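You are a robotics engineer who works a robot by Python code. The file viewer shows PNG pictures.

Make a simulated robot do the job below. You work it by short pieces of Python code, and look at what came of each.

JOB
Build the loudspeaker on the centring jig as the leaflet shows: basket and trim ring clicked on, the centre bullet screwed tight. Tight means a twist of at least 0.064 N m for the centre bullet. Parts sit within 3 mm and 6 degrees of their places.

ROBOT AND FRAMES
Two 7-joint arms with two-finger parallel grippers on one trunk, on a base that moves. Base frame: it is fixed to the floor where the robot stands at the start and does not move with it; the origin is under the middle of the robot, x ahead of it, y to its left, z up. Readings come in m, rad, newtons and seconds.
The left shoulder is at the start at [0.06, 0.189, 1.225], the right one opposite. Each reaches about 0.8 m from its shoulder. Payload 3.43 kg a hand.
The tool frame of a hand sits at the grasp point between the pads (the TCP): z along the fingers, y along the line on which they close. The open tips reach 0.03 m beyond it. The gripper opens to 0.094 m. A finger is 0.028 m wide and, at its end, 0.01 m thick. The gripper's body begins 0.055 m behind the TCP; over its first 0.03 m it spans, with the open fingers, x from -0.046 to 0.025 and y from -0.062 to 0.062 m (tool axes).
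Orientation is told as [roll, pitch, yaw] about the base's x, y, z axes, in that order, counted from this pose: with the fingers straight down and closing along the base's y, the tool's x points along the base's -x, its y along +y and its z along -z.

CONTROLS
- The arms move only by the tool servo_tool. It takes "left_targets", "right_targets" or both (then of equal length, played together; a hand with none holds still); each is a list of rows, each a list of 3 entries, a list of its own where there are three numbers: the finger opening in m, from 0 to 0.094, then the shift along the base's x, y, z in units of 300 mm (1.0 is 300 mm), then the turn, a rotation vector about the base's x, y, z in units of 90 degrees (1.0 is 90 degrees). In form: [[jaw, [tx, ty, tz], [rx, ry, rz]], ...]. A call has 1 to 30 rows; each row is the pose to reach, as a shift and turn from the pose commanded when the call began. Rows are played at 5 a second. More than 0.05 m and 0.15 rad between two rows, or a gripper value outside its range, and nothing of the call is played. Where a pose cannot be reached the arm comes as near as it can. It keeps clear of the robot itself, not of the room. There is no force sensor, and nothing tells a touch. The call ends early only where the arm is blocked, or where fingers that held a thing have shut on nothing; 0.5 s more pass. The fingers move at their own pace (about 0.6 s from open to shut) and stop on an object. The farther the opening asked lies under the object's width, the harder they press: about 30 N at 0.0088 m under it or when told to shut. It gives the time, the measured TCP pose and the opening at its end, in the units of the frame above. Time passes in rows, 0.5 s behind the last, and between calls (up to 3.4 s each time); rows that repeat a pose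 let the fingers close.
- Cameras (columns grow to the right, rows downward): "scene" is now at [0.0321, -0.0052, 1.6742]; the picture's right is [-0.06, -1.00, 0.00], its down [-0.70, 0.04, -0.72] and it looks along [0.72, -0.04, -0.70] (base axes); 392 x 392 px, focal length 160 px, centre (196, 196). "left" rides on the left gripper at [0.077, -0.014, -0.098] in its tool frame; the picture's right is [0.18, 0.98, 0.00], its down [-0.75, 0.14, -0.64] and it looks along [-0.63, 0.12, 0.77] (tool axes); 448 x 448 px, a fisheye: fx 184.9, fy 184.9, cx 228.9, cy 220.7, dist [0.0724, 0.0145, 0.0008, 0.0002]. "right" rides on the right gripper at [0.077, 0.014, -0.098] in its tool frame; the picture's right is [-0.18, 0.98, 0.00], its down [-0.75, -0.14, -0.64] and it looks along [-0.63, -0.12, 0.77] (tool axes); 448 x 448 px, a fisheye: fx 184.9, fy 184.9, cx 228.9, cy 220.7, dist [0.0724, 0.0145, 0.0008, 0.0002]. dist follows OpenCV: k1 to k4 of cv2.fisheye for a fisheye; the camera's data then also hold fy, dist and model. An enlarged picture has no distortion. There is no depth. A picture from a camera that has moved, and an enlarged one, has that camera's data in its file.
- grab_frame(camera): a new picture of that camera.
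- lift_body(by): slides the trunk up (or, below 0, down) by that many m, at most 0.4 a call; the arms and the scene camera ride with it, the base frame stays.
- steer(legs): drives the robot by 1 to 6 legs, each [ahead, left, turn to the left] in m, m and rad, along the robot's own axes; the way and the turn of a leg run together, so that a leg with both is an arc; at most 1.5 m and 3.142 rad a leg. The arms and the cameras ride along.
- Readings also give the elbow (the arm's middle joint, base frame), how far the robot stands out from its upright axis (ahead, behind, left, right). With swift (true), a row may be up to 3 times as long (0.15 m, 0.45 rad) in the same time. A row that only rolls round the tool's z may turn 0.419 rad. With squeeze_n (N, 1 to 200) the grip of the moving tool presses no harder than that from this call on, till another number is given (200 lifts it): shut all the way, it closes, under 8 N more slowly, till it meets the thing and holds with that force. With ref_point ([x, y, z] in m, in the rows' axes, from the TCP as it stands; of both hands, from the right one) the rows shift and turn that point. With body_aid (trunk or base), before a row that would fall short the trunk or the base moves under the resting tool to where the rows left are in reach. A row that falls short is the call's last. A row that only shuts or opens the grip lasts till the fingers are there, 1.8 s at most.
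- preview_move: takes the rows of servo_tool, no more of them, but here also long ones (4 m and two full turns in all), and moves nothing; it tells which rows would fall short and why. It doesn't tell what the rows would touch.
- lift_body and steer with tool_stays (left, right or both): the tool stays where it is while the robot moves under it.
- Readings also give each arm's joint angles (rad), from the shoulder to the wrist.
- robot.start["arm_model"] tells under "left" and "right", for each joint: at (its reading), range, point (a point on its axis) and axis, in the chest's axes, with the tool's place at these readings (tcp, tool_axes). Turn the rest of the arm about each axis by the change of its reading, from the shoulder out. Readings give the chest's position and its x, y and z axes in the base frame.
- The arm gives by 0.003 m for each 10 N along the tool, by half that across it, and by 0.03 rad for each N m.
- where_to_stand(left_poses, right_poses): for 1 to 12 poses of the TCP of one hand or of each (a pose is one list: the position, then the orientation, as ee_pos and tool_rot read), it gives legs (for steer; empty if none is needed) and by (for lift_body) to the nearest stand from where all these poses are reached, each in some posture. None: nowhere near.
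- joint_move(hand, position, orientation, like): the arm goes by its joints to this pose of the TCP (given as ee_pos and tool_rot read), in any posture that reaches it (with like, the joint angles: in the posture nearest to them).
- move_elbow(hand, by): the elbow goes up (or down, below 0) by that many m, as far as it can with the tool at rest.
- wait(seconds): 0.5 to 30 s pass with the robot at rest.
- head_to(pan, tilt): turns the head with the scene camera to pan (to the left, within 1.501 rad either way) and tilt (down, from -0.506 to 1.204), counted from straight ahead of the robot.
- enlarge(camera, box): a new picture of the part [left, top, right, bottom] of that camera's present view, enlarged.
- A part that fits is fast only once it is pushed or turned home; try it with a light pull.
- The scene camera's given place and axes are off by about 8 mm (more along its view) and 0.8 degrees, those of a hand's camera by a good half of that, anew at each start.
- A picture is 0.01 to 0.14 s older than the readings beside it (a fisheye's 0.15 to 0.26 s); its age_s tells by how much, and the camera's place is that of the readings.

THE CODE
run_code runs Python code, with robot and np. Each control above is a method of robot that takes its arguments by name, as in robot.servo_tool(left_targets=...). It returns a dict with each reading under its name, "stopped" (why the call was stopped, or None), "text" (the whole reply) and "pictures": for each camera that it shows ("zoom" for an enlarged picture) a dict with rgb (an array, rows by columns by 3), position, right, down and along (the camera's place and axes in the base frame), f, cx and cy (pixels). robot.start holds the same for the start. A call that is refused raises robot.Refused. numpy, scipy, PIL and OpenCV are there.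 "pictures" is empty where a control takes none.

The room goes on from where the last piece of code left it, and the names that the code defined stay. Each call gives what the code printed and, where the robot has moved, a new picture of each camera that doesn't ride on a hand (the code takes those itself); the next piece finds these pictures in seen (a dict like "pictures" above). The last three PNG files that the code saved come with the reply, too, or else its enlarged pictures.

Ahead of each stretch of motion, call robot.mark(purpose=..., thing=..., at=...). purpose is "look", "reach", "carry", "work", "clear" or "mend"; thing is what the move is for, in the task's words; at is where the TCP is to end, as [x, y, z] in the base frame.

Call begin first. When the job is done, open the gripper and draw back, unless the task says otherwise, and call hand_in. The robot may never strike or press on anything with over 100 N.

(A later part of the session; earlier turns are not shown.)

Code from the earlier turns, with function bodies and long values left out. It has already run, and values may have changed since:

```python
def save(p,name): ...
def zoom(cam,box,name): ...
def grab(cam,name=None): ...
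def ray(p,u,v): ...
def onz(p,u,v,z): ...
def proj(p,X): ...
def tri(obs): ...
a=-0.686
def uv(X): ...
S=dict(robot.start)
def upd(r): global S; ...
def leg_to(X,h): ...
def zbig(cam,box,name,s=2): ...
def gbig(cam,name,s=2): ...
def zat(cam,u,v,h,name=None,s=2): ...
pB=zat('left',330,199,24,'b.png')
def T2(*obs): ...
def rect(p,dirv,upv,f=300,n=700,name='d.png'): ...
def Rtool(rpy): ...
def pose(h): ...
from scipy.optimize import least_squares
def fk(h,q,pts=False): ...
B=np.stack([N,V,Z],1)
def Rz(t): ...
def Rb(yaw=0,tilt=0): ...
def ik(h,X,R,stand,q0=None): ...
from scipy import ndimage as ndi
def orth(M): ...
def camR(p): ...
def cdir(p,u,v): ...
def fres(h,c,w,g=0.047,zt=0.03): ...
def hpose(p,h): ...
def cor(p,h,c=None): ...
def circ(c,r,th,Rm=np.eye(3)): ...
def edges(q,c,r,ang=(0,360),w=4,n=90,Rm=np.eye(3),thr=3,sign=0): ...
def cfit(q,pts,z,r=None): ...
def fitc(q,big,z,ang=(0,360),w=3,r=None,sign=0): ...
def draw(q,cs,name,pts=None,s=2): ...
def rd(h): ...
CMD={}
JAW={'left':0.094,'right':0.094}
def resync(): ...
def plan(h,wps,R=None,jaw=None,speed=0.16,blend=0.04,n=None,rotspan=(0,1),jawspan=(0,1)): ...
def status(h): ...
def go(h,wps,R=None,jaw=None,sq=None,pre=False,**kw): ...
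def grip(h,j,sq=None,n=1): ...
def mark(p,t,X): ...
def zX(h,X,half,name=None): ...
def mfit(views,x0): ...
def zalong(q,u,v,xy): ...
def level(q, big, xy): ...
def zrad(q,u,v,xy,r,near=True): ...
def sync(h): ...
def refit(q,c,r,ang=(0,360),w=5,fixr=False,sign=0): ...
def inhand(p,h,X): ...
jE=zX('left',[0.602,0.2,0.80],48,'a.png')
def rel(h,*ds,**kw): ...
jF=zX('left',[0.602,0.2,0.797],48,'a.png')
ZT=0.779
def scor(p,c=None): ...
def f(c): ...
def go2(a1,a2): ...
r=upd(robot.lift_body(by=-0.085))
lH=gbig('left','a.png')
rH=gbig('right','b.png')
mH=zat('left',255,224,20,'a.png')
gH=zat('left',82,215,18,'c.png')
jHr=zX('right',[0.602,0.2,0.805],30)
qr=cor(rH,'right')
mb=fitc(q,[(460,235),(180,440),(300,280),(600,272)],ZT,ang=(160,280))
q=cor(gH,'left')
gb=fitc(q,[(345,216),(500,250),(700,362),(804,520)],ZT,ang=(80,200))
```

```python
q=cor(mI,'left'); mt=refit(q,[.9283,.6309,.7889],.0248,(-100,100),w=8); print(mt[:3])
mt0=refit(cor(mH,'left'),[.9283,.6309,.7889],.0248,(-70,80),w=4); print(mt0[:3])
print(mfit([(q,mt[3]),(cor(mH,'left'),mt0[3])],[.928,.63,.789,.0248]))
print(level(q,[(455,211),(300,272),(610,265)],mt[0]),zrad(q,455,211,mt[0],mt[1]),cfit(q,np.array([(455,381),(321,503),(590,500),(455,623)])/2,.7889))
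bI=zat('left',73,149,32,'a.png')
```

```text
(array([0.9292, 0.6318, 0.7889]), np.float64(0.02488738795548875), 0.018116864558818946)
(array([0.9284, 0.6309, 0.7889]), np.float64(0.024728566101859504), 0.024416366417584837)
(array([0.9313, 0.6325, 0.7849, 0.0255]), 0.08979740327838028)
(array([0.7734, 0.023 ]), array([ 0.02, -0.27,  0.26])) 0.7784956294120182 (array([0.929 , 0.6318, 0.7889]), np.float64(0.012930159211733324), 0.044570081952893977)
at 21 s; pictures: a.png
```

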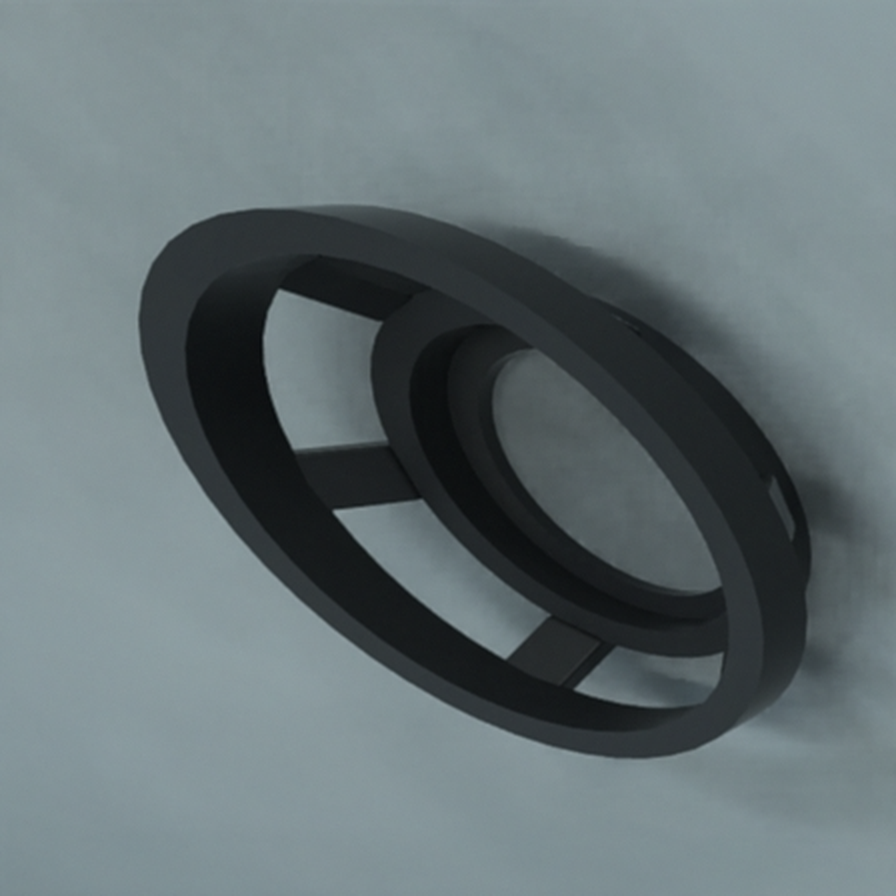

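```python
go('left',[[0.929,0.632,0.8115]],jaw=0.062,speed=0.05)
grip('left',0.0,sq=20)
mJ=zX('left',[.929,.632,.785],52,'a.png'); q=cor(mJ,'left'); mt=refit(q,[.929,.632,.7889],.0249,(-50,50),w=8); print(mt[:3])
mi=refit(q,mt[0],.0129,(130,230),w=5); print(mi[:3])
draw(q,[mt[:2],mi[:2]],'a.png')
```

```text
left t 22.2 cmd [0.929  0.632  0.8115] cam-cmd mm [-0.6  0.5 -1. ] rd-cmd [-1.2  1.7 -0.9] rot mrad [1. 0. 3.] gap 0.0637
left t 23.3 cmd [0.929  0.632  0.8115] cam-cmd mm [-0.1 -0.3 -0.7] rd-cmd [-0.7  1.5 -1.1] rot mrad [-1.  3.  4.] gap 0.0488
(array([0.9283, 0.6317, 0.7889]), np.float64(0.024602008583620615), 0.012320407831908561)
(array([0.9281, 0.6317, 0.7889]), np.float64(0.012742221583938897), 0.025058128986314362)
at 23 s; pictures: scene, a.png
```

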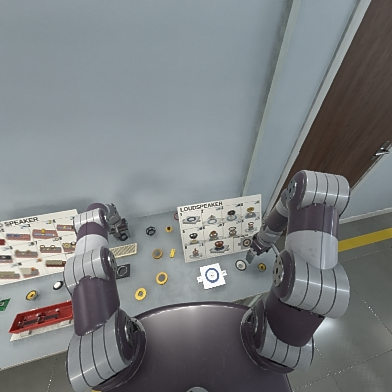

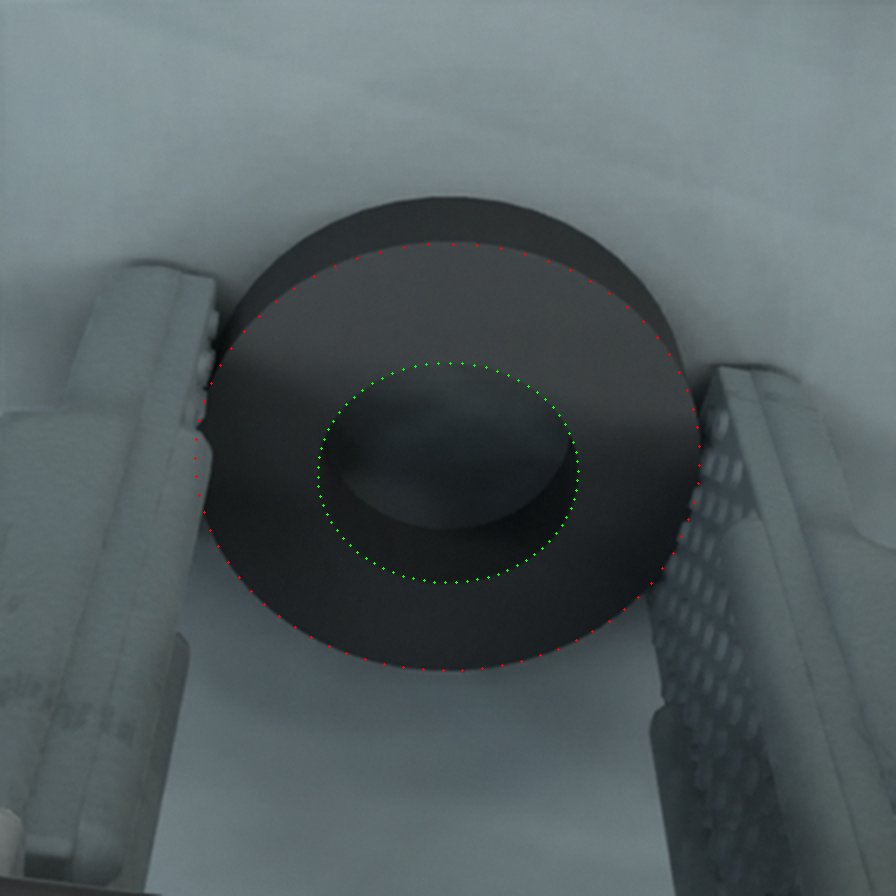

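```python
def fitr(q,c,r,ang=(0,360),w=6,sign=0):
    c1,r1,e,E=refit(q,np.array(c,float),r,ang,w,sign=sign); o=q['position']; return o+(c1-o)*r/r1,e,len(E)
X=fitr(q,mt[0],.0249,[(-50,50),(135,225)],4); print(X); held=inhand(mJ,'left',X[0]); print(held)
J=np.array([0.6018,0.1995,0])
mark('carry','magnet ring',J+[0,0,0.829])
go('left',[[0.925,0.63,0.875],[0.63,0.40,0.885],J+[0,0,0.885],J+[0,0,0.837]],Rb(-30),blend=0.03,speed=0.18,rotspan=(0.1,0.88))
mK=zX('left',J+[0,0,.80],56,'a.png'); mKr=zX('right',J+[0,0,.803],24,'b.png')
```

```text
(array([0.9288, 0.6318, 0.7879]), 0.01729244258060446, 180)
[0.     0.0002 0.0228]
left t 28.6 cmd [0.6018 0.1995 0.837 ] cam-cmd mm [-1.2 -0.3  1.2] rd-cmd [-1.7  1.2  0.3] rot mrad [ 2.  2. -1.] gap 0.0488
at 29 s; pictures: scene, a.png, b.png
```

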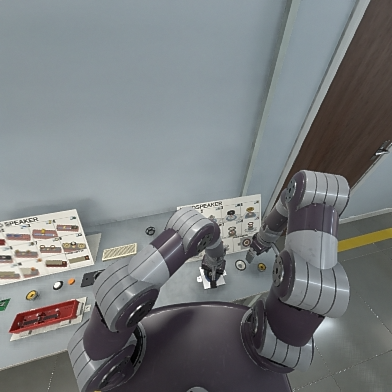

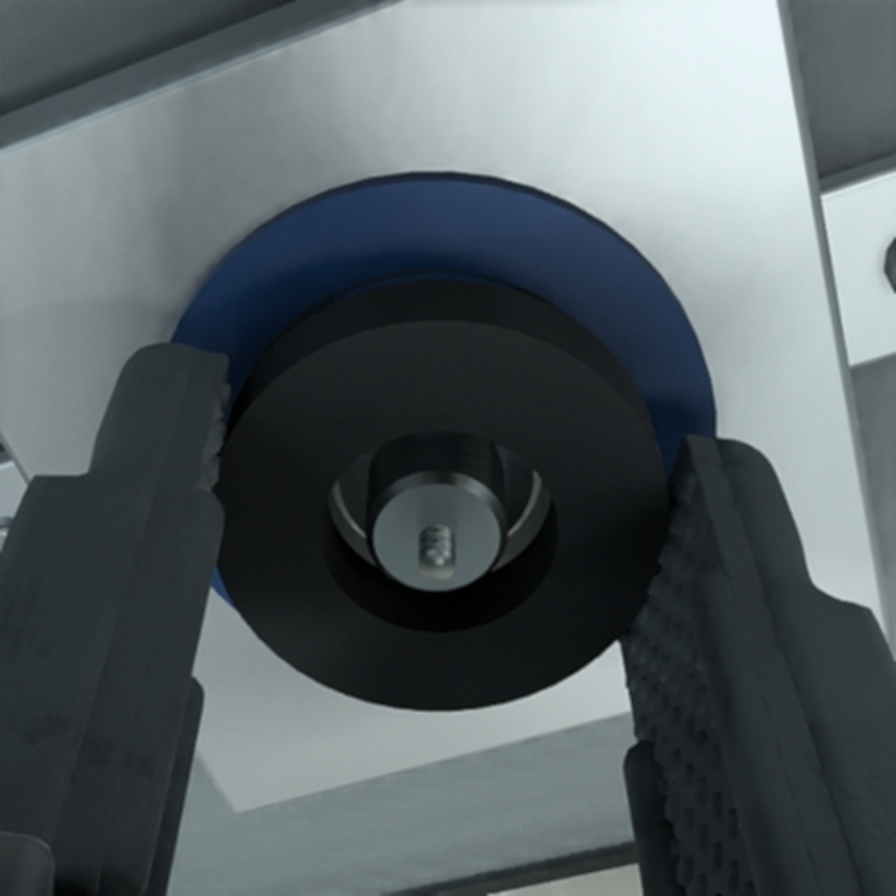

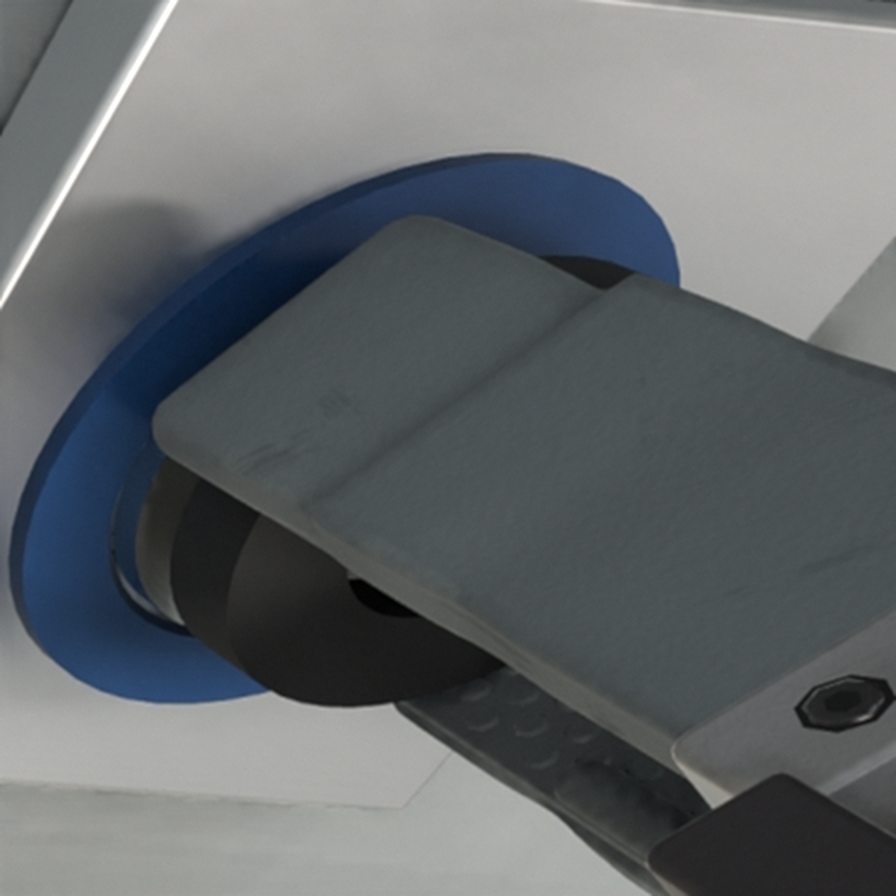

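```python
q=cor(mK,'left'); P,R=hpose(mK,'left'); H=P+R@held; print('held',H,fitr(q,H,.0249,[(-80,20),(105,195)],4))
print('pole',fitc(q,[(437,484),(373,537),(502,537),(437,591)],0.8118)[:3])
for z in(.795,.797,.799): print('ring',cfit(q,np.array([(440,179),(176,342),(716,420),(215,585),(270,232),(620,240)])/2,z))
print('corner',onz(q,237/2,812/2,.793))
qr=cor(mKr,'right'); q0=cor(jHr,'right')
rg=fitc(qr,[(21,590),(70,672),(170,703),(679,275),(620,185),(520,163),(250,255)],0.796,ang=[(-20,25),(90,150)]);print('R ring',rg[:3])
print('R mag',fitc(qr,[(226,630),(270,690),(350,707),(480,675),(250,535)],0.8154,ang=(-10,50),r=.0249)[:3],fitc(qr,[(171,570),(180,510),(195,480),(185,620)],0.8054,ang=(-55,-20),r=.0249)[:3])
cs=[rg[:2],(rg[0]+[0,0,.001],.023),(rg[0]+[0,0,.0163],.0071)]
draw(qr,cs,'b.png');draw(q0,cs,'c.png')
```

```text
held [0.6007 0.1995 0.8154] (array([0.6007, 0.1995, 0.8153]), 0.017342229032834416, 173)
pole (array([0.603 , 0.1984, 0.8118]), np.float64(0.007106764406141983), 0.01674367820758433)
ring (array([0.6034, 0.1985, 0.795 ]), np.float64(0.03391870556023377), 0.06772628665199787)
ring (array([0.6022, 0.1988, 0.797 ]), np.float64(0.03344757952787862), 0.06807132134888094)
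ring (array([0.6011, 0.1992, 0.799 ]), np.float64(0.032976387819410855), 0.0684509148477612)
corner [0.6511 0.1497 0.793 ]
R ring (array([0.6016, 0.1982, 0.796 ]), np.float64(0.03382899537318742), 0.017694437924216377)
R mag (array([0.5997, 0.1995, 0.8154]), 0.0249, 0.05753985707620049) (array([0.5998, 0.1994, 0.8054]), 0.0249, 0.02856346291789727)
at 29 s; pictures: b.png, c.png
```

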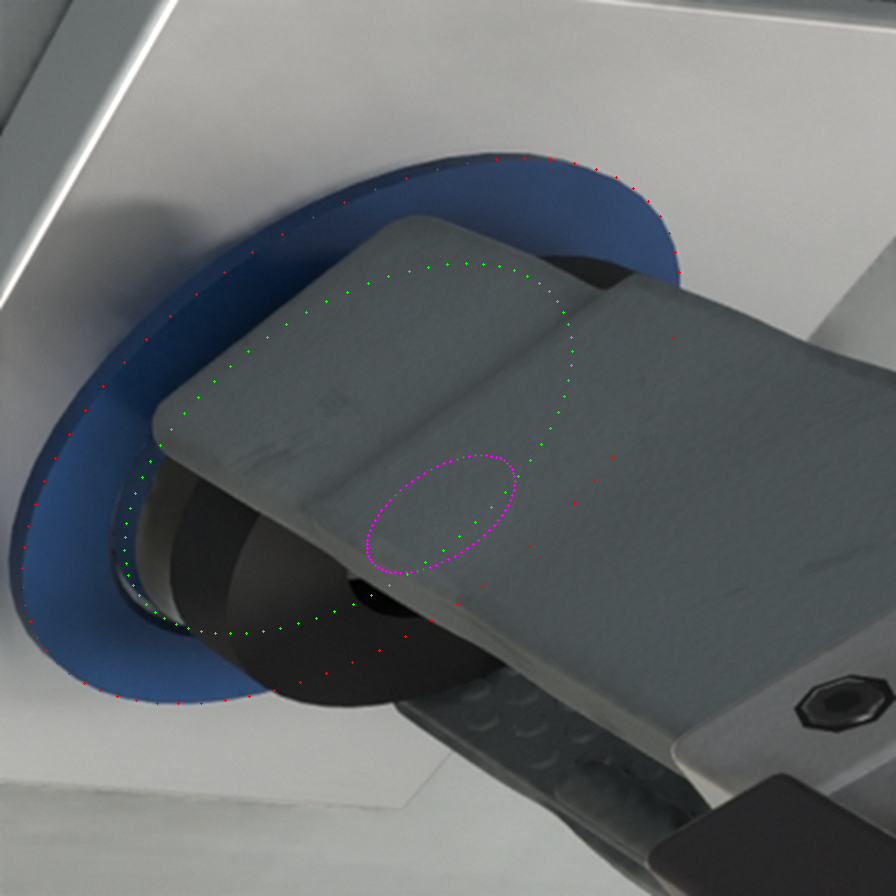

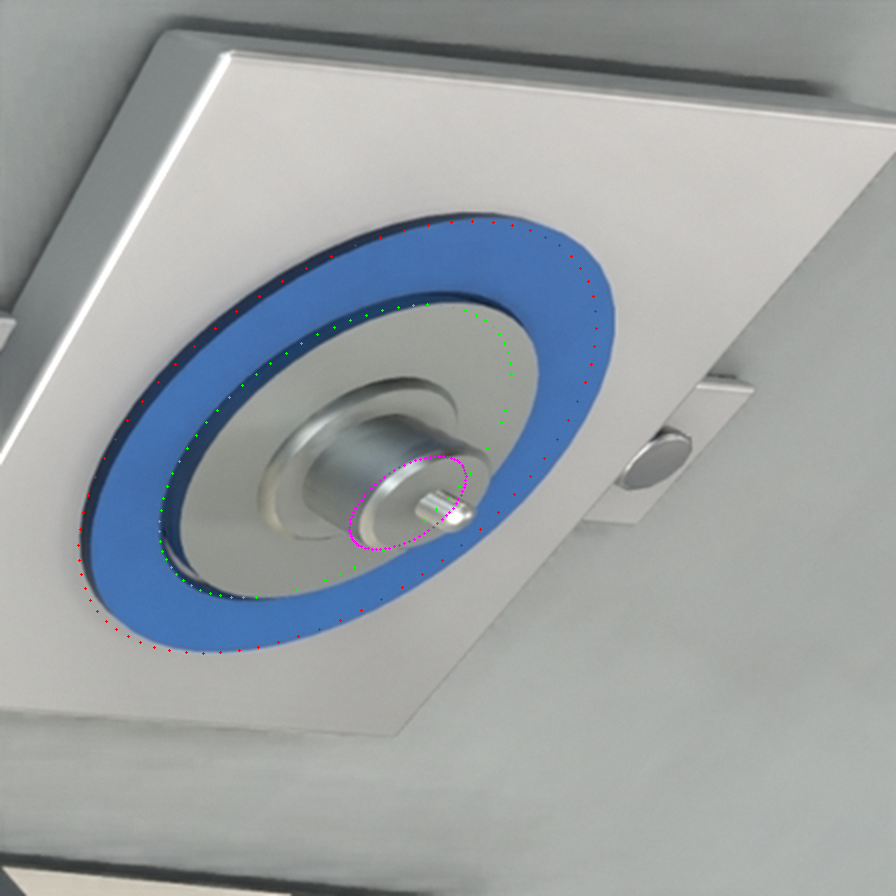

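```python
rel('left',[2.0,-1.0,-2.5],[2.0,-1.0,-8.2],n=5)
mL=zX('left',J+[0,0,.80],56,'a.png'); mLr=zX('right',J+[0,0,.803],24,'b.png')
q=cor(mL,'left'); P,R=hpose(mL,'left'); H=P+R@held; print('held',H,fitr(q,H,.0249,[(-80,20),(105,195)],4))
print('pole',fitr(q,H+[0,0,.005],.0071,w=6,sign=-1))
```

```text
left t 29.6 cmd [0.6038 0.1985 0.8288] cam-cmd mm [-1.7  0.2  1.3] rd-cmd [-1.1  1.6  0.1] rot mrad [ 2.  5. -0.] gap 0.0488
held [0.6021 0.199  0.8072] (array([0.6022, 0.1989, 0.8071]), 0.019603336827787865, 176)
pole (array([0.6022, 0.1988, 0.8102]), 0.06073884698513769, 79)
at 30 s; pictures: scene, a.png, b.png
```

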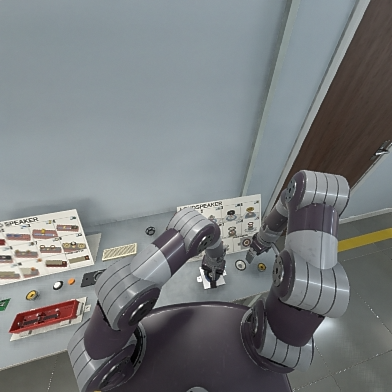

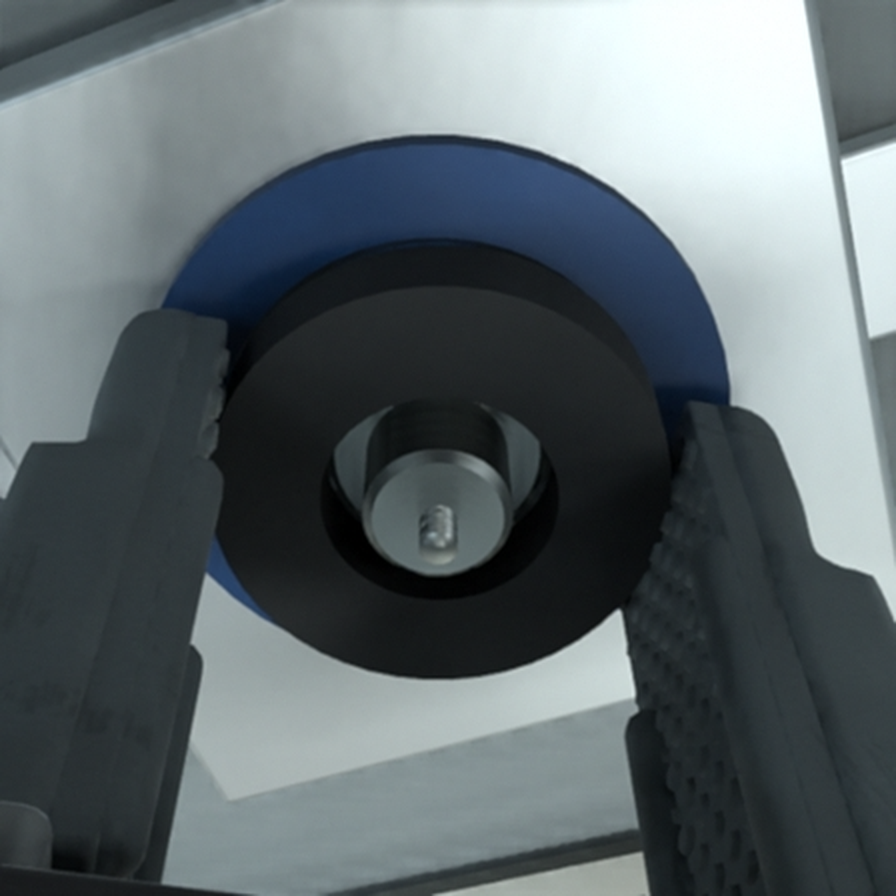

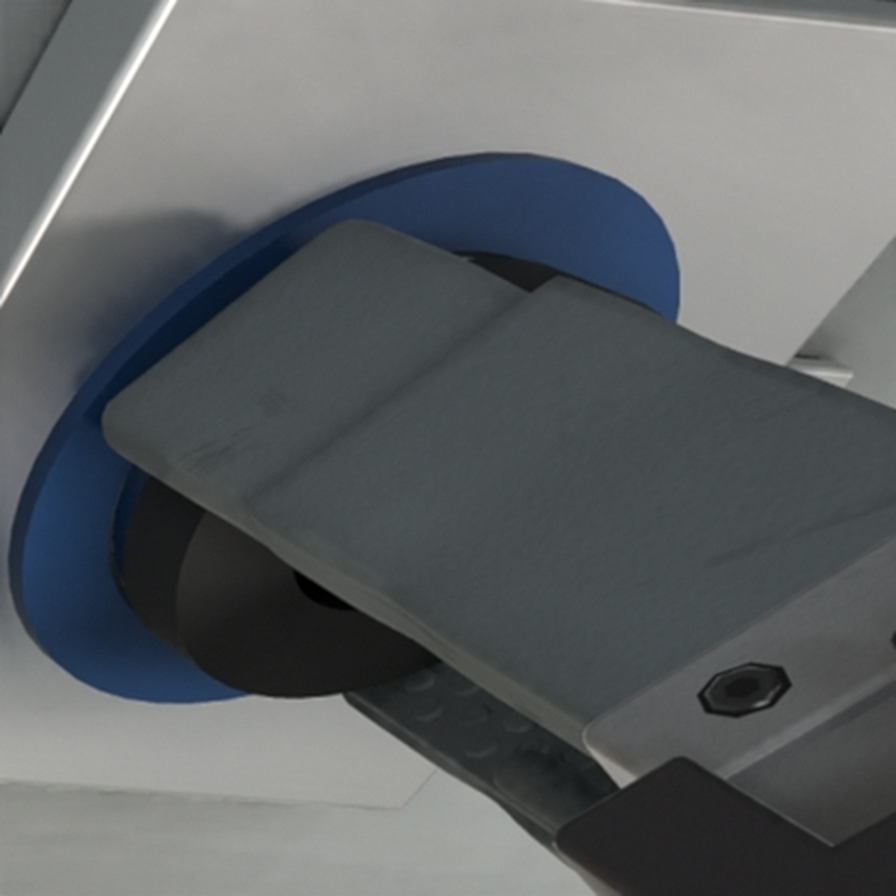

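```python
def setdown(h,d,j,sq=None):
    t=[float(x) for x in B@np.array(d)/300]
    args={h+'_targets':[[JAW[h],t,[0,0,0]],[j,t,[0,0,0]]]}
    upd(robot.servo_tool(**args)); JAW[h]=j; CMD[h]=(CMD[h][0]+np.array(d)/1000,CMD[h][1]); return status(h)
setdown('left',[0,0,-1.2],0.062)
mark('reach','top plate',[0.6045,0.532,0.81])
go('left',[CMD['left'][0]+[0,0,0.045],[0.605,0.532,0.875],[0.605,0.532,0.832]],blend=0.022,speed=0.18)
pM=zX('left',[.6045,.532,.785],44,'a.png'); mMr=zX('right',J+[0,0,.803],24,'b.png'); uM=zX('left',[.52,.655,.795],26,'c.png')
```

```text
left t 30.3 cmd [0.6038 0.1985 0.8276] cam-cmd mm [-2.5  0.2 -0.4] rd-cmd [-0.5  0.9  0.1] rot mrad [4. 9. 1.] gap 0.062
left t 32.9 cmd [0.605 0.532 0.832] cam-cmd mm [ -0.9 -55.6  44.2] rd-cmd [  0.9 -54.3  43.7] rot mrad [-1.  1. -2.] gap 0.062
at 33 s; pictures: scene, a.png, b.png, c.png
```

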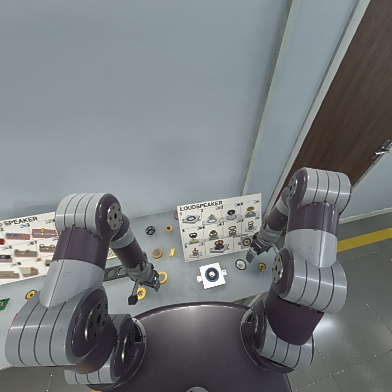

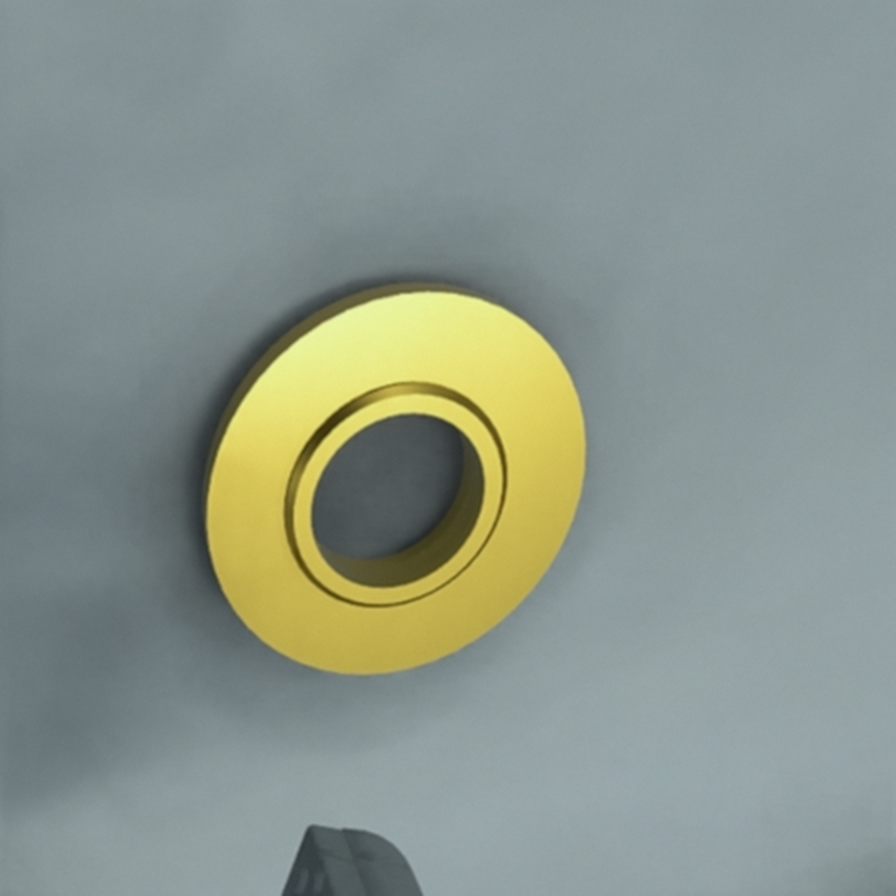

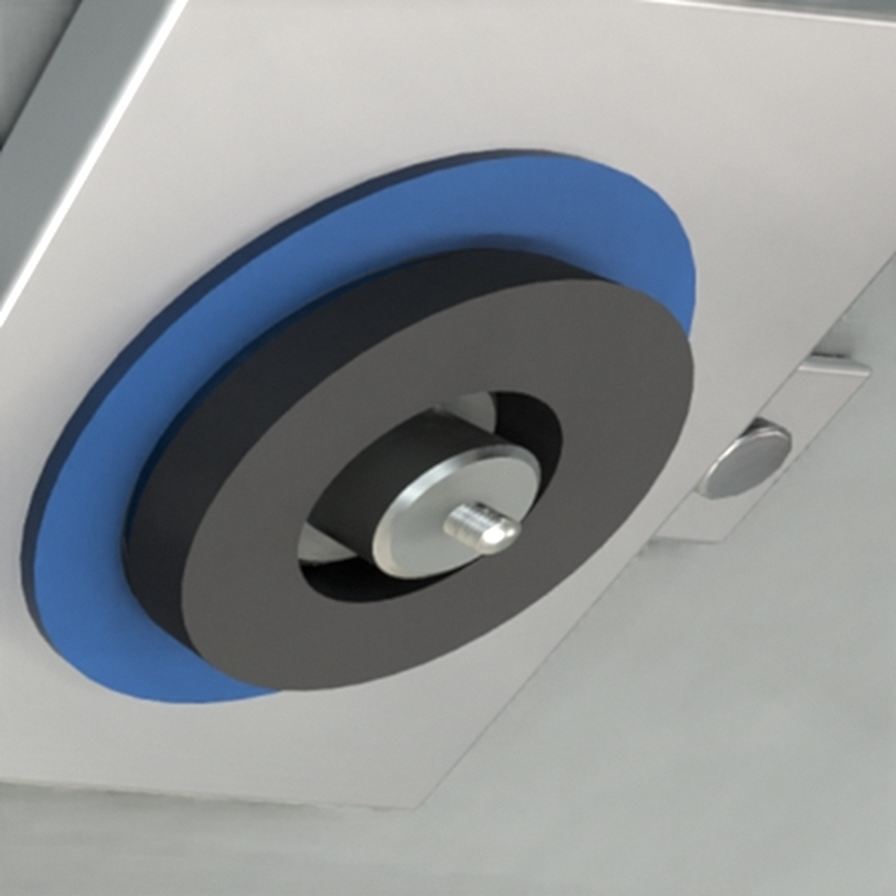

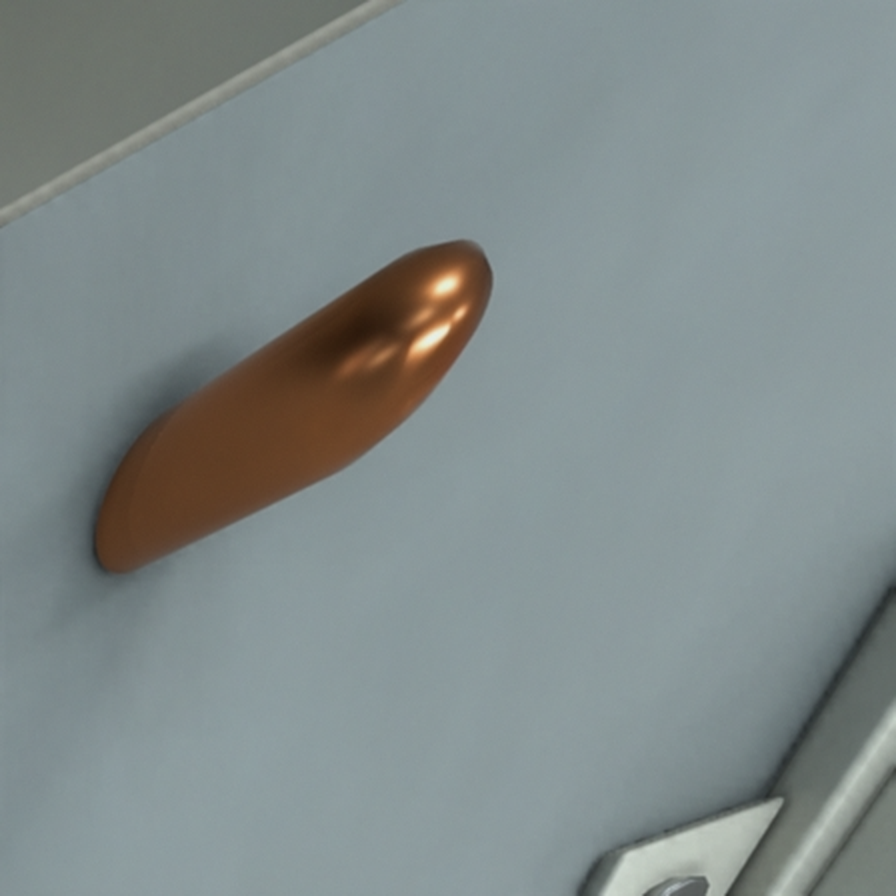

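```python
print(S['text'])
sync('left')
for yaw in (-30,-45,-60,0):
    print(yaw); go('left',[[0.605,0.532,0.84],[0.605,0.532,0.81]],Rb(yaw),pre=True)
q=cor(pM,'left'); pt=fitc(q,[(430,291),(586,440),(365,675),(207,520),(290,347),(510,607)],ZT+.0075); print(pt[:3])
print('collar',level(q,[(415,413),(485,485),(380,587),(312,515)],pt[0]),level(q,[(415,393),(502,480),(380,603),(294,515)],pt[0]),level(q,[(415,382),(508,478),(378,607),(284,515)],pt[0]))
print('edge bottom',zrad(q,290,332,pt[0],pt[1]),'hole bottom',zrad(q,430,532,pt[0],.0102,False))
qp=cor(pB,'left'); p2=refit(qp,[.604,.532,ZT+.0075],.0228,(-30,120)); print(p2[:3],zrad(qp,320,372,p2[0],p2[1]),zrad(qp,420,502,p2[0],.0102,False))
```

```text
time: 32.9
left_ee_pos: [0.7714, -0.0142, 0.8757]
left_tool_rot: [-0.001, -0.002, -1.21]
left_finger_gap: 0.062
left_joint angles: [-0.042, 0.117, 0.869, 2.162, -0.098, -0.009, -0.215]
left_elbow: [0.7478, 0.0114, 1.3525]
left hand out of reach, approached as far as the arm can: row 10 (row 10: the arm would meet the robot's body; short by 0.039 m and 0.0 rad)
right_ee_pos: [0.4622, -0.3921, 0.9145]
right_tool_rot: [0.001, -0.002, -0.408]
right_finger_gap: 0.0941
right_joint angles: [0.374, 0.41, 0.365, 2.086, 0.002, 0.281, -0.822]
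right_elbow: [0.4237, -0.2887, 1.37]
left joints allow a turn about the tool's z of: [5.411, 0.0]
trunk travel left (down, up): [-0.712, 0.278]
robot x, y, heading: [0.4616, 0.0671, -0.854]
stands out: [0.397, 0.26, 0.265, 0.364]
chest position: [0.4628, 0.0652, 1.1358]
chest axes: [[0.6558, -0.7549, -0.0008], [0.7549, 0.6558, 0.0004], [0.0003, -0.0009, 1.0]]
head pan, tilt: [-0.061, 0.77]
-30
left hand would fall short: row 1, 2, 3 (row 1: the arm would meet the robot's body; short by 0.022 m and 0.0 rad; another posture of the arm reaches the last pose; with body_aid the robot looks for a place from which the rows are in reach)
-45
left hand would fall short: row 1, 2, 3 (row 1: the arm would meet the robot's body; short by 0.022 m and 0.07 rad; another posture of the arm reaches the last pose; with body_aid the robot looks for a place from which the rows are in reach)
-60
left hand would fall short: row 1, 2, 3, 4, 5, 6 (row 1: the arm would meet the robot's body; short by 0.003 m and 0.017 rad; another posture of the arm reaches the last pose; with body_aid the robot looks for a place from which the rows are in reach)
0
left hand would fall short: row 1, 2, 3, 4, 5, 6 (row 1: the arm would meet the robot's body; short by 0.004 m and 0.017 rad; another posture of the arm reaches the last pose; with body_aid the robot looks for a place from which the rows are in reach)
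(array([0.6033, 0.5319, 0.7865]), np.float64(0.022928366747908515), 0.016055815984669652)
collar (array([0.7885, 0.0104]), array([ 0.09,  0.1 , -0.06, -0.12])) (array([0.7882, 0.0126]), array([ 0.08,  0.04, -0.02, -0.11])) (array([0.7872, 0.0135]), array([ 0.03,  0.06, -0.05, -0.05]))
edge bottom 0.7820697293319574 hole bottom 0.7789164250912615
(array([0.604 , 0.5313, 0.7865]), np.float64(0.02278944640319057), 0.014618917144656324) 0.7823350496047952 0.778823348972305
at 33 s; pictures: scene
```

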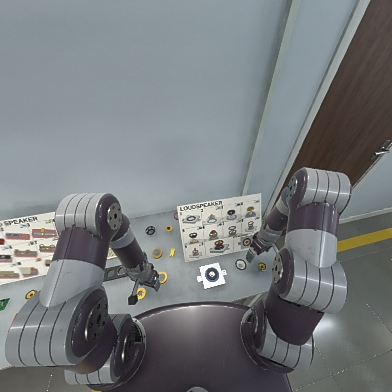

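```python
P=CMD['left'][0]
for yaw in (-30,-50,-65,-80):
    print(yaw); go('left',[[0.61,0.49,0.835],[0.6037,0.5318,0.828],[0.6037,0.5318,0.811]],Rb(yaw),pre=True,rotspan=(0,0.6))
    go('left',[[0.6037,0.5318,0.835],[0.6037,0.5318,0.811]],Rb(yaw),pre=True,rotspan=(0,0.6))
```

```text
-30
left hand would fall short: row 2, 3 (row 2: the arm would meet the robot's body; short by 0.03 m and 0.0 rad; another posture of the arm reaches the last pose; with body_aid the robot looks for a place from which the rows are in reach)
left hand would fall short: row 1, 2, 3 (row 1: the arm would meet the robot's body; short by 0.021 m and 0.0 rad; another posture of the arm reaches the last pose; with body_aid the robot looks for a place from which the rows are in reach)
-50
every row is in reach
left hand would fall short: row 1, 2, 3, 4, 5, 6 (row 1: the arm would meet the robot's body; short by 0.003 m and 0.017 rad; another posture of the arm reaches the last pose; with body_aid the robot looks for a place from which the rows are in reach)
-65
every row is in reach
left hand would fall short: row 2, 3, 4, 5, 6, 7, 8, 9, 10, 11 (row 2: the arm would meet the robot's body; short by 0.004 m and 0.052 rad; another posture of the arm reaches the last pose; with body_aid the robot looks for a place from which the rows are in reach)
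-80
every row is in reach
left hand would fall short: row 3 (row 3: the arm would meet the robot's body; short by 0.003 m and 0.052 rad; another posture of the arm reaches the last pose; with body_aid the robot looks for a place from which the rows are in reach)
at 33 s; pictures: scene
```

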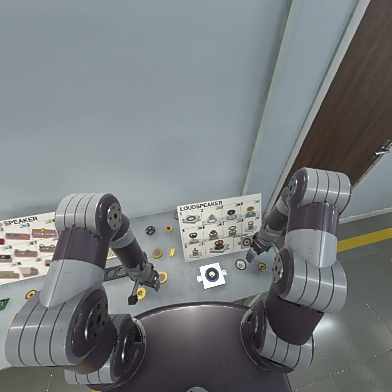

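```python
CMD['left']=(np.array([0.6048,CMD['left'][0][1],0.8755]),Rb(-30))
_upd=upd
def upd(r):
    _upd(r)
    for l in r['text'].split('\n'):
        if 'reach' in l or 'block' in l or 'short' in l: print('!!',l)
    return r
go('left',[[0.61,0.49,0.835],[0.6037,0.5318,0.828],[0.6037,0.5318,0.8118]],Rb(-55),rotspan=(0,0.6))
pN=zX('left',[.6037,.5318,.785],52,'a.png'); q=cor(pN,'left'); X=fitr(q,[.6035,.5318,.7865],.023,w=10); print(X,inhand(pN,'left',X[0]))
```

```text
left t 35.8 cmd [0.6037 0.5318 0.8118] cam-cmd mm [ 0.5 -2.9 -0.6] rd-cmd [ 0.7 -1.8 -1.8] rot mrad [ 1. -2.  1.] gap 0.062
(array([0.6042, 0.5301, 0.7855]), 0.01516264423410095, 90) [0.001  0.0006 0.0257]
at 36 s; pictures: scene, a.png
```

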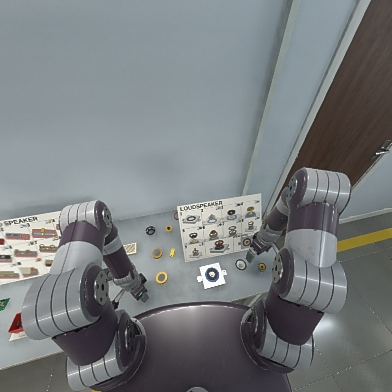

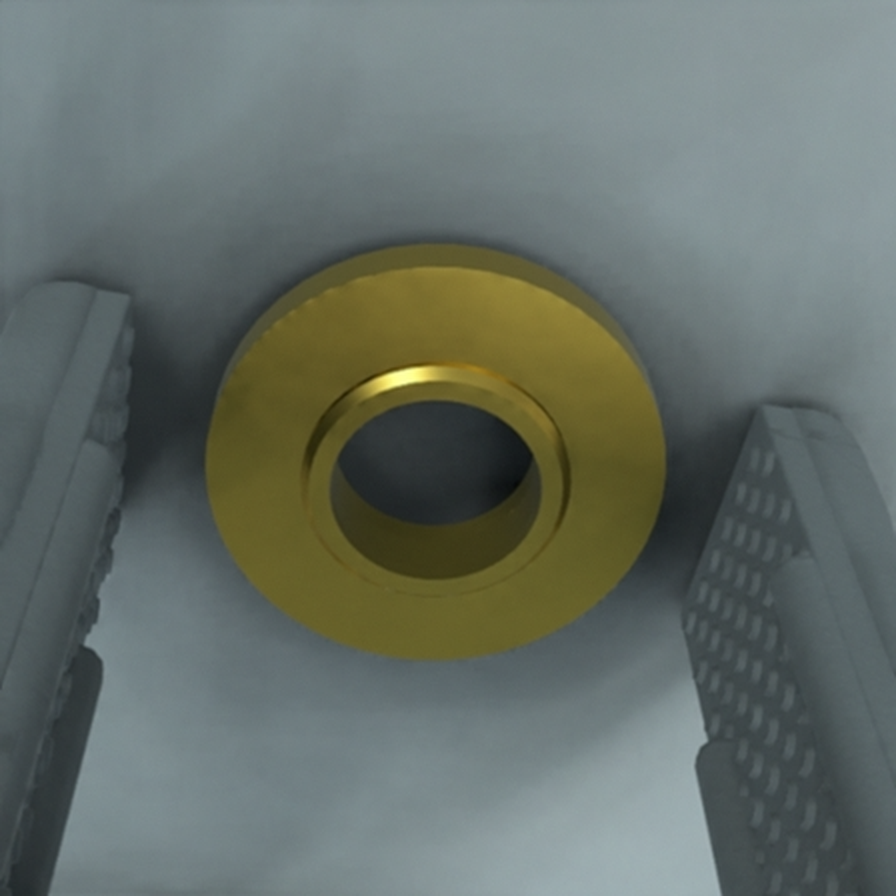

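```python
def nudge(h,d): CMD[h]=(CMD[h][0]+np.array(d)/1000,CMD[h][1])
grip('left',0.0,sq=20)
pO=zX('left',[.6037,.5318,.785],52); q=cor(pO,'left'); X=fitr(q,[.6040,.5300,.786],.023,[(-105,-5),(80,170)],w=8); held=inhand(pO,'left',X[0]); print(X,held)
nudge('left',[0.3,-1.8,-0.5]); J=np.array([0.6023,0.199,0])
wp=[[0.604,0.53,0.83],[0.612,0.48,0.842],J+[0.003,0.09,0.88],J+[0,0,0.88],J+[0,0,0.8475]]
go('left',wp,pre=True,blend=0.03)
if 0.04<S['left_finger_gap']<0.047 and abs(held[2]-0.0257)<0.002:
    mark('carry','top plate',J+[0,0,0.837])
    go('left',wp,blend=0.03)
pP=zX('left',J+[0,0,.81],56,'a.png'); pPr=zX('right',J+[0,0,.81],24,'b.png')
```

```text
left t 37.2 cmd [0.6037 0.5318 0.8118] cam-cmd mm [-0.6 -2.5 -0.9] rd-cmd [ 0.4 -1.5 -1.5] rot mrad [ 1.  5. -1.] gap 0.0451
(array([0.6021, 0.531 , 0.7855]), 0.05315765925953224, 180) [0.0019 0.0003 0.0254]
every row is in reach
left t 40.6 cmd [0.6023 0.199  0.8475] cam-cmd mm [-0.6  1.1 -0.2] rd-cmd [ 0.7  1.2 -0.5] rot mrad [2. 3. 0.] gap 0.0451
at 41 s; pictures: scene, a.png, b.png
```

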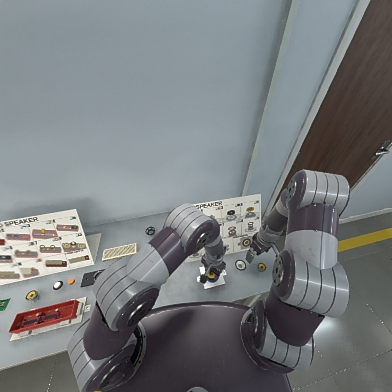

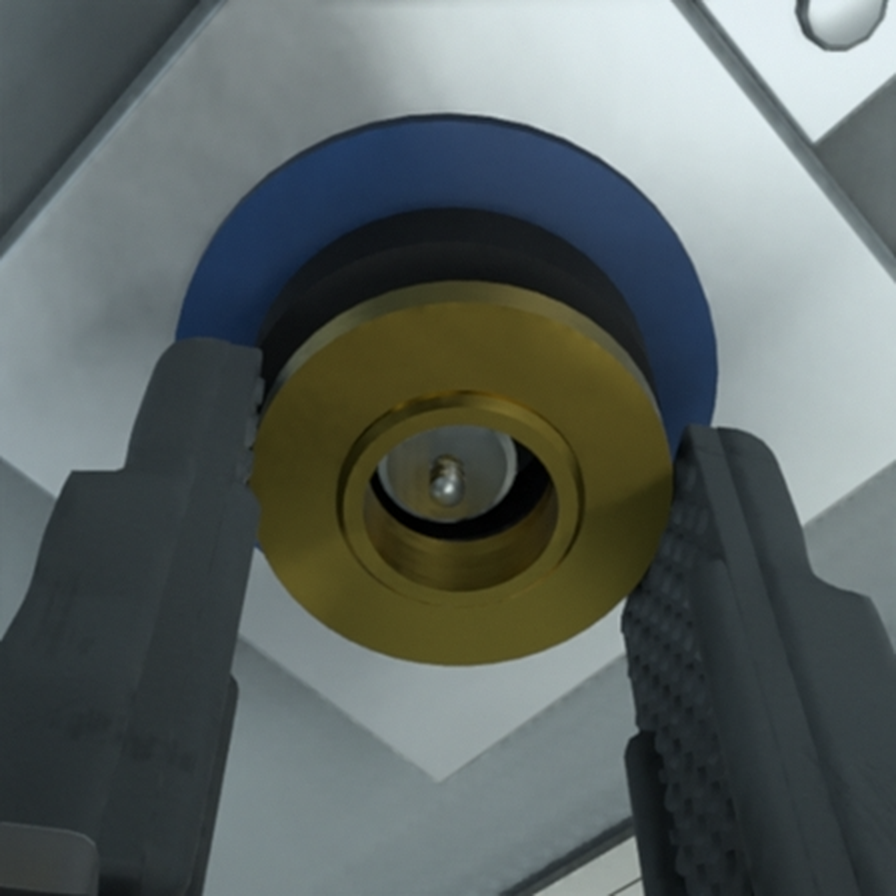

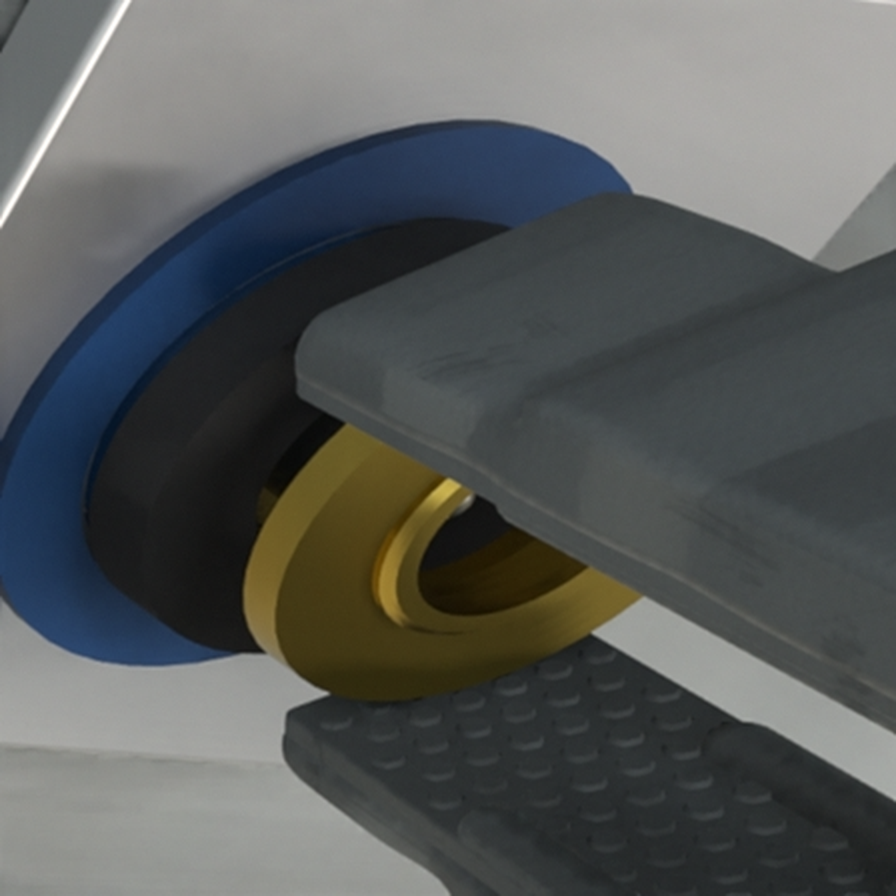

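```python
J0=np.array([0.602,0.199,0.796]); RR=0.0337; HR=0.003
def samp(q,P):
    P=np.clip(np.atleast_2d(P)-.5,0,q['rgb'].shape[0]-1); return np.stack([ndi.map_coordinates(q['rgb'][...,k].astype(float),[P[:,1],P[:,0]],order=1) for k in range(3)],1)
def ringfit(q,c=None,r=RR):
    c=J0.copy() if c is None else c
    az=np.degrees(np.arctan2(*(c-q['position'])[[1,0]]))
    for w in (16,6,2.5):
        X=[]
        for ang,dz in (((az-88,az+88),0),((az+92,az+268),-HR)):
            E=edges(q,c+[0,0,dz],r,ang,w,sign=1).reshape(-1,2)
            if len(E)==0: continue
            d=E-proj(q,c); d/=np.linalg.norm(d,axis=1)[:,None]; i=samp(q,E-(3 if dz==0 else 10)*d); o=samp(q,E+3*d)
            ok=(i[:,2]>1.45*i[:,0])&(o[:,2]<1.25*o[:,0])&(o[:,0]>1.6*i[:,0])&(o[:,0]>70)
            X+=[onz(q,u,v,c[2]+dz)[:2] for u,v in E[ok]]
        X=np.array(X); s=least_squares(lambda x:(np.linalg.norm(X-x[:2],axis=1)-x[2])*1000,np.r_[c[:2],r],loss='soft_l1',f_scale=0.1); c=np.r_[s.x[:2],c[2]]; r=s.x[2]
    return c,r,len(X),float(np.median(np.abs(s.fun)))
def reg(p,h,v=True):
    q=cor(p,h); c,r,n,e=ringfit(q)
    if v: print(h,'ring',c,round(r*1000,2),n,round(e,3))
    q['position']=q['position']+J0-c; return q
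def tri2(q1,c1,q2,c2):
    X,e=tri([(q1,*proj(q1,c1)),(q2,*proj(q2,c2))]); print('offset mm',((X-J0)*1000).round(2),'miss',round(e[0]*2000,2)); return X
for p,h in ((jE,'left'),(jF,'left'),(mK,'left'),(mL,'left'),(jHr,'right'),(mMr,'right')): reg(p,h)
ql=reg(pP,'left'); qr=reg(pPr,'right')
a1=fitc(ql,[(460,301),(672,490),(460,665),(300,605),(320,360),(620,612)],0.822,[(-105,-5),(80,170)]); a2=fitc(qr,[(275,630),(310,685),(380,701),(520,672),(630,603),(320,515)],0.822,(-60,75)); print(a1[:3],a2[:3])
X=tri2(ql,a1[0],qr,a2[0])
qm=reg(mMr,'right'); print('magnet top',level(qm,[(182,595),(300,690),(693,375),(560,279),(330,380),(550,588)],J0),'pole',level(qm,[(387,545),(420,578),(539,480),(500,455)],J0))
```

```text
left ring [0.6018 0.1992 0.796 ] 33.53 117 0.04
left ring [0.6014 0.1988 0.796 ] 33.38 107 0.042
left ring [0.6027 0.1982 0.796 ] 33.84 79 0.04
left ring [0.6009 0.1989 0.796 ] 33.35 83 0.035
right ring [0.6011 0.2003 0.796 ] 34.02 180 0.06
right ring [0.6017 0.1986 0.796 ] 33.79 128 0.04
left ring [0.601  0.1993 0.796 ] 33.77 86 0.036
right ring [0.6017 0.1983 0.796 ] 33.7 92 0.038
(array([0.6019, 0.2015, 0.822 ]), np.float64(0.022990920800008505), 0.04805552050436354) (array([0.602 , 0.2034, 0.822 ]), np.float64(0.023013735665727387), 0.03679770785963363)
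offset mm [-0.53  2.94 27.13] miss 0.2
right ring [0.6017 0.1986 0.796 ] 33.79 128 0.04
magnet top (array([0.8083, 0.0246]), array([ 0.22,  0.08,  0.14,  0.23, -0.41, -0.27])) pole (array([0.8133, 0.0073]), array([-0.13, -0.05,  0.01,  0.16]))
at 41 s; pictures: none, as the robot has not moved
```

```python
rel('left',[0.45,-2.8,-1.5],[0.45,-2.8,-10.6],n=6)
pQ=zX('left',J+[0,0,.81],56,'a.png'); pQr=zX('right',J+[0,0,.805],24,'b.png')
ql=reg(pQ,'left'); qr=reg(pQr,'right')
a1=refit(ql,J0+[0,0,.0165],.023,[(-105,-5),(80,170)]); a2=refit(qr,J0+[0,0,.0165],.023,(-60,75)); print(a1[:3],a2[:3])
X=tri2(ql,a1[0],qr,a2[0])
```

```text
left t 42.0 cmd [0.6027 0.1962 0.8369] cam-cmd mm [-0.4 -0.2  1.6] rd-cmd [-0.3  2.7  2.5] rot mrad [3. 2. 2.] gap 0.0451
left ring [0.6015 0.198  0.796 ] 33.56 84 0.031
right ring [0.6016 0.1982 0.796 ] 33.7 108 0.045
(array([0.6024, 0.1985, 0.8125]), np.float64(0.023140734098982645), 0.041284430468812444) (array([0.5992, 0.2009, 0.8125]), np.float64(0.02640659914001157), 0.17229144493768542)
offset mm [-1.98  0.43 18.39] miss 2.8
at 42 s; pictures: scene, a.png, b.png
```

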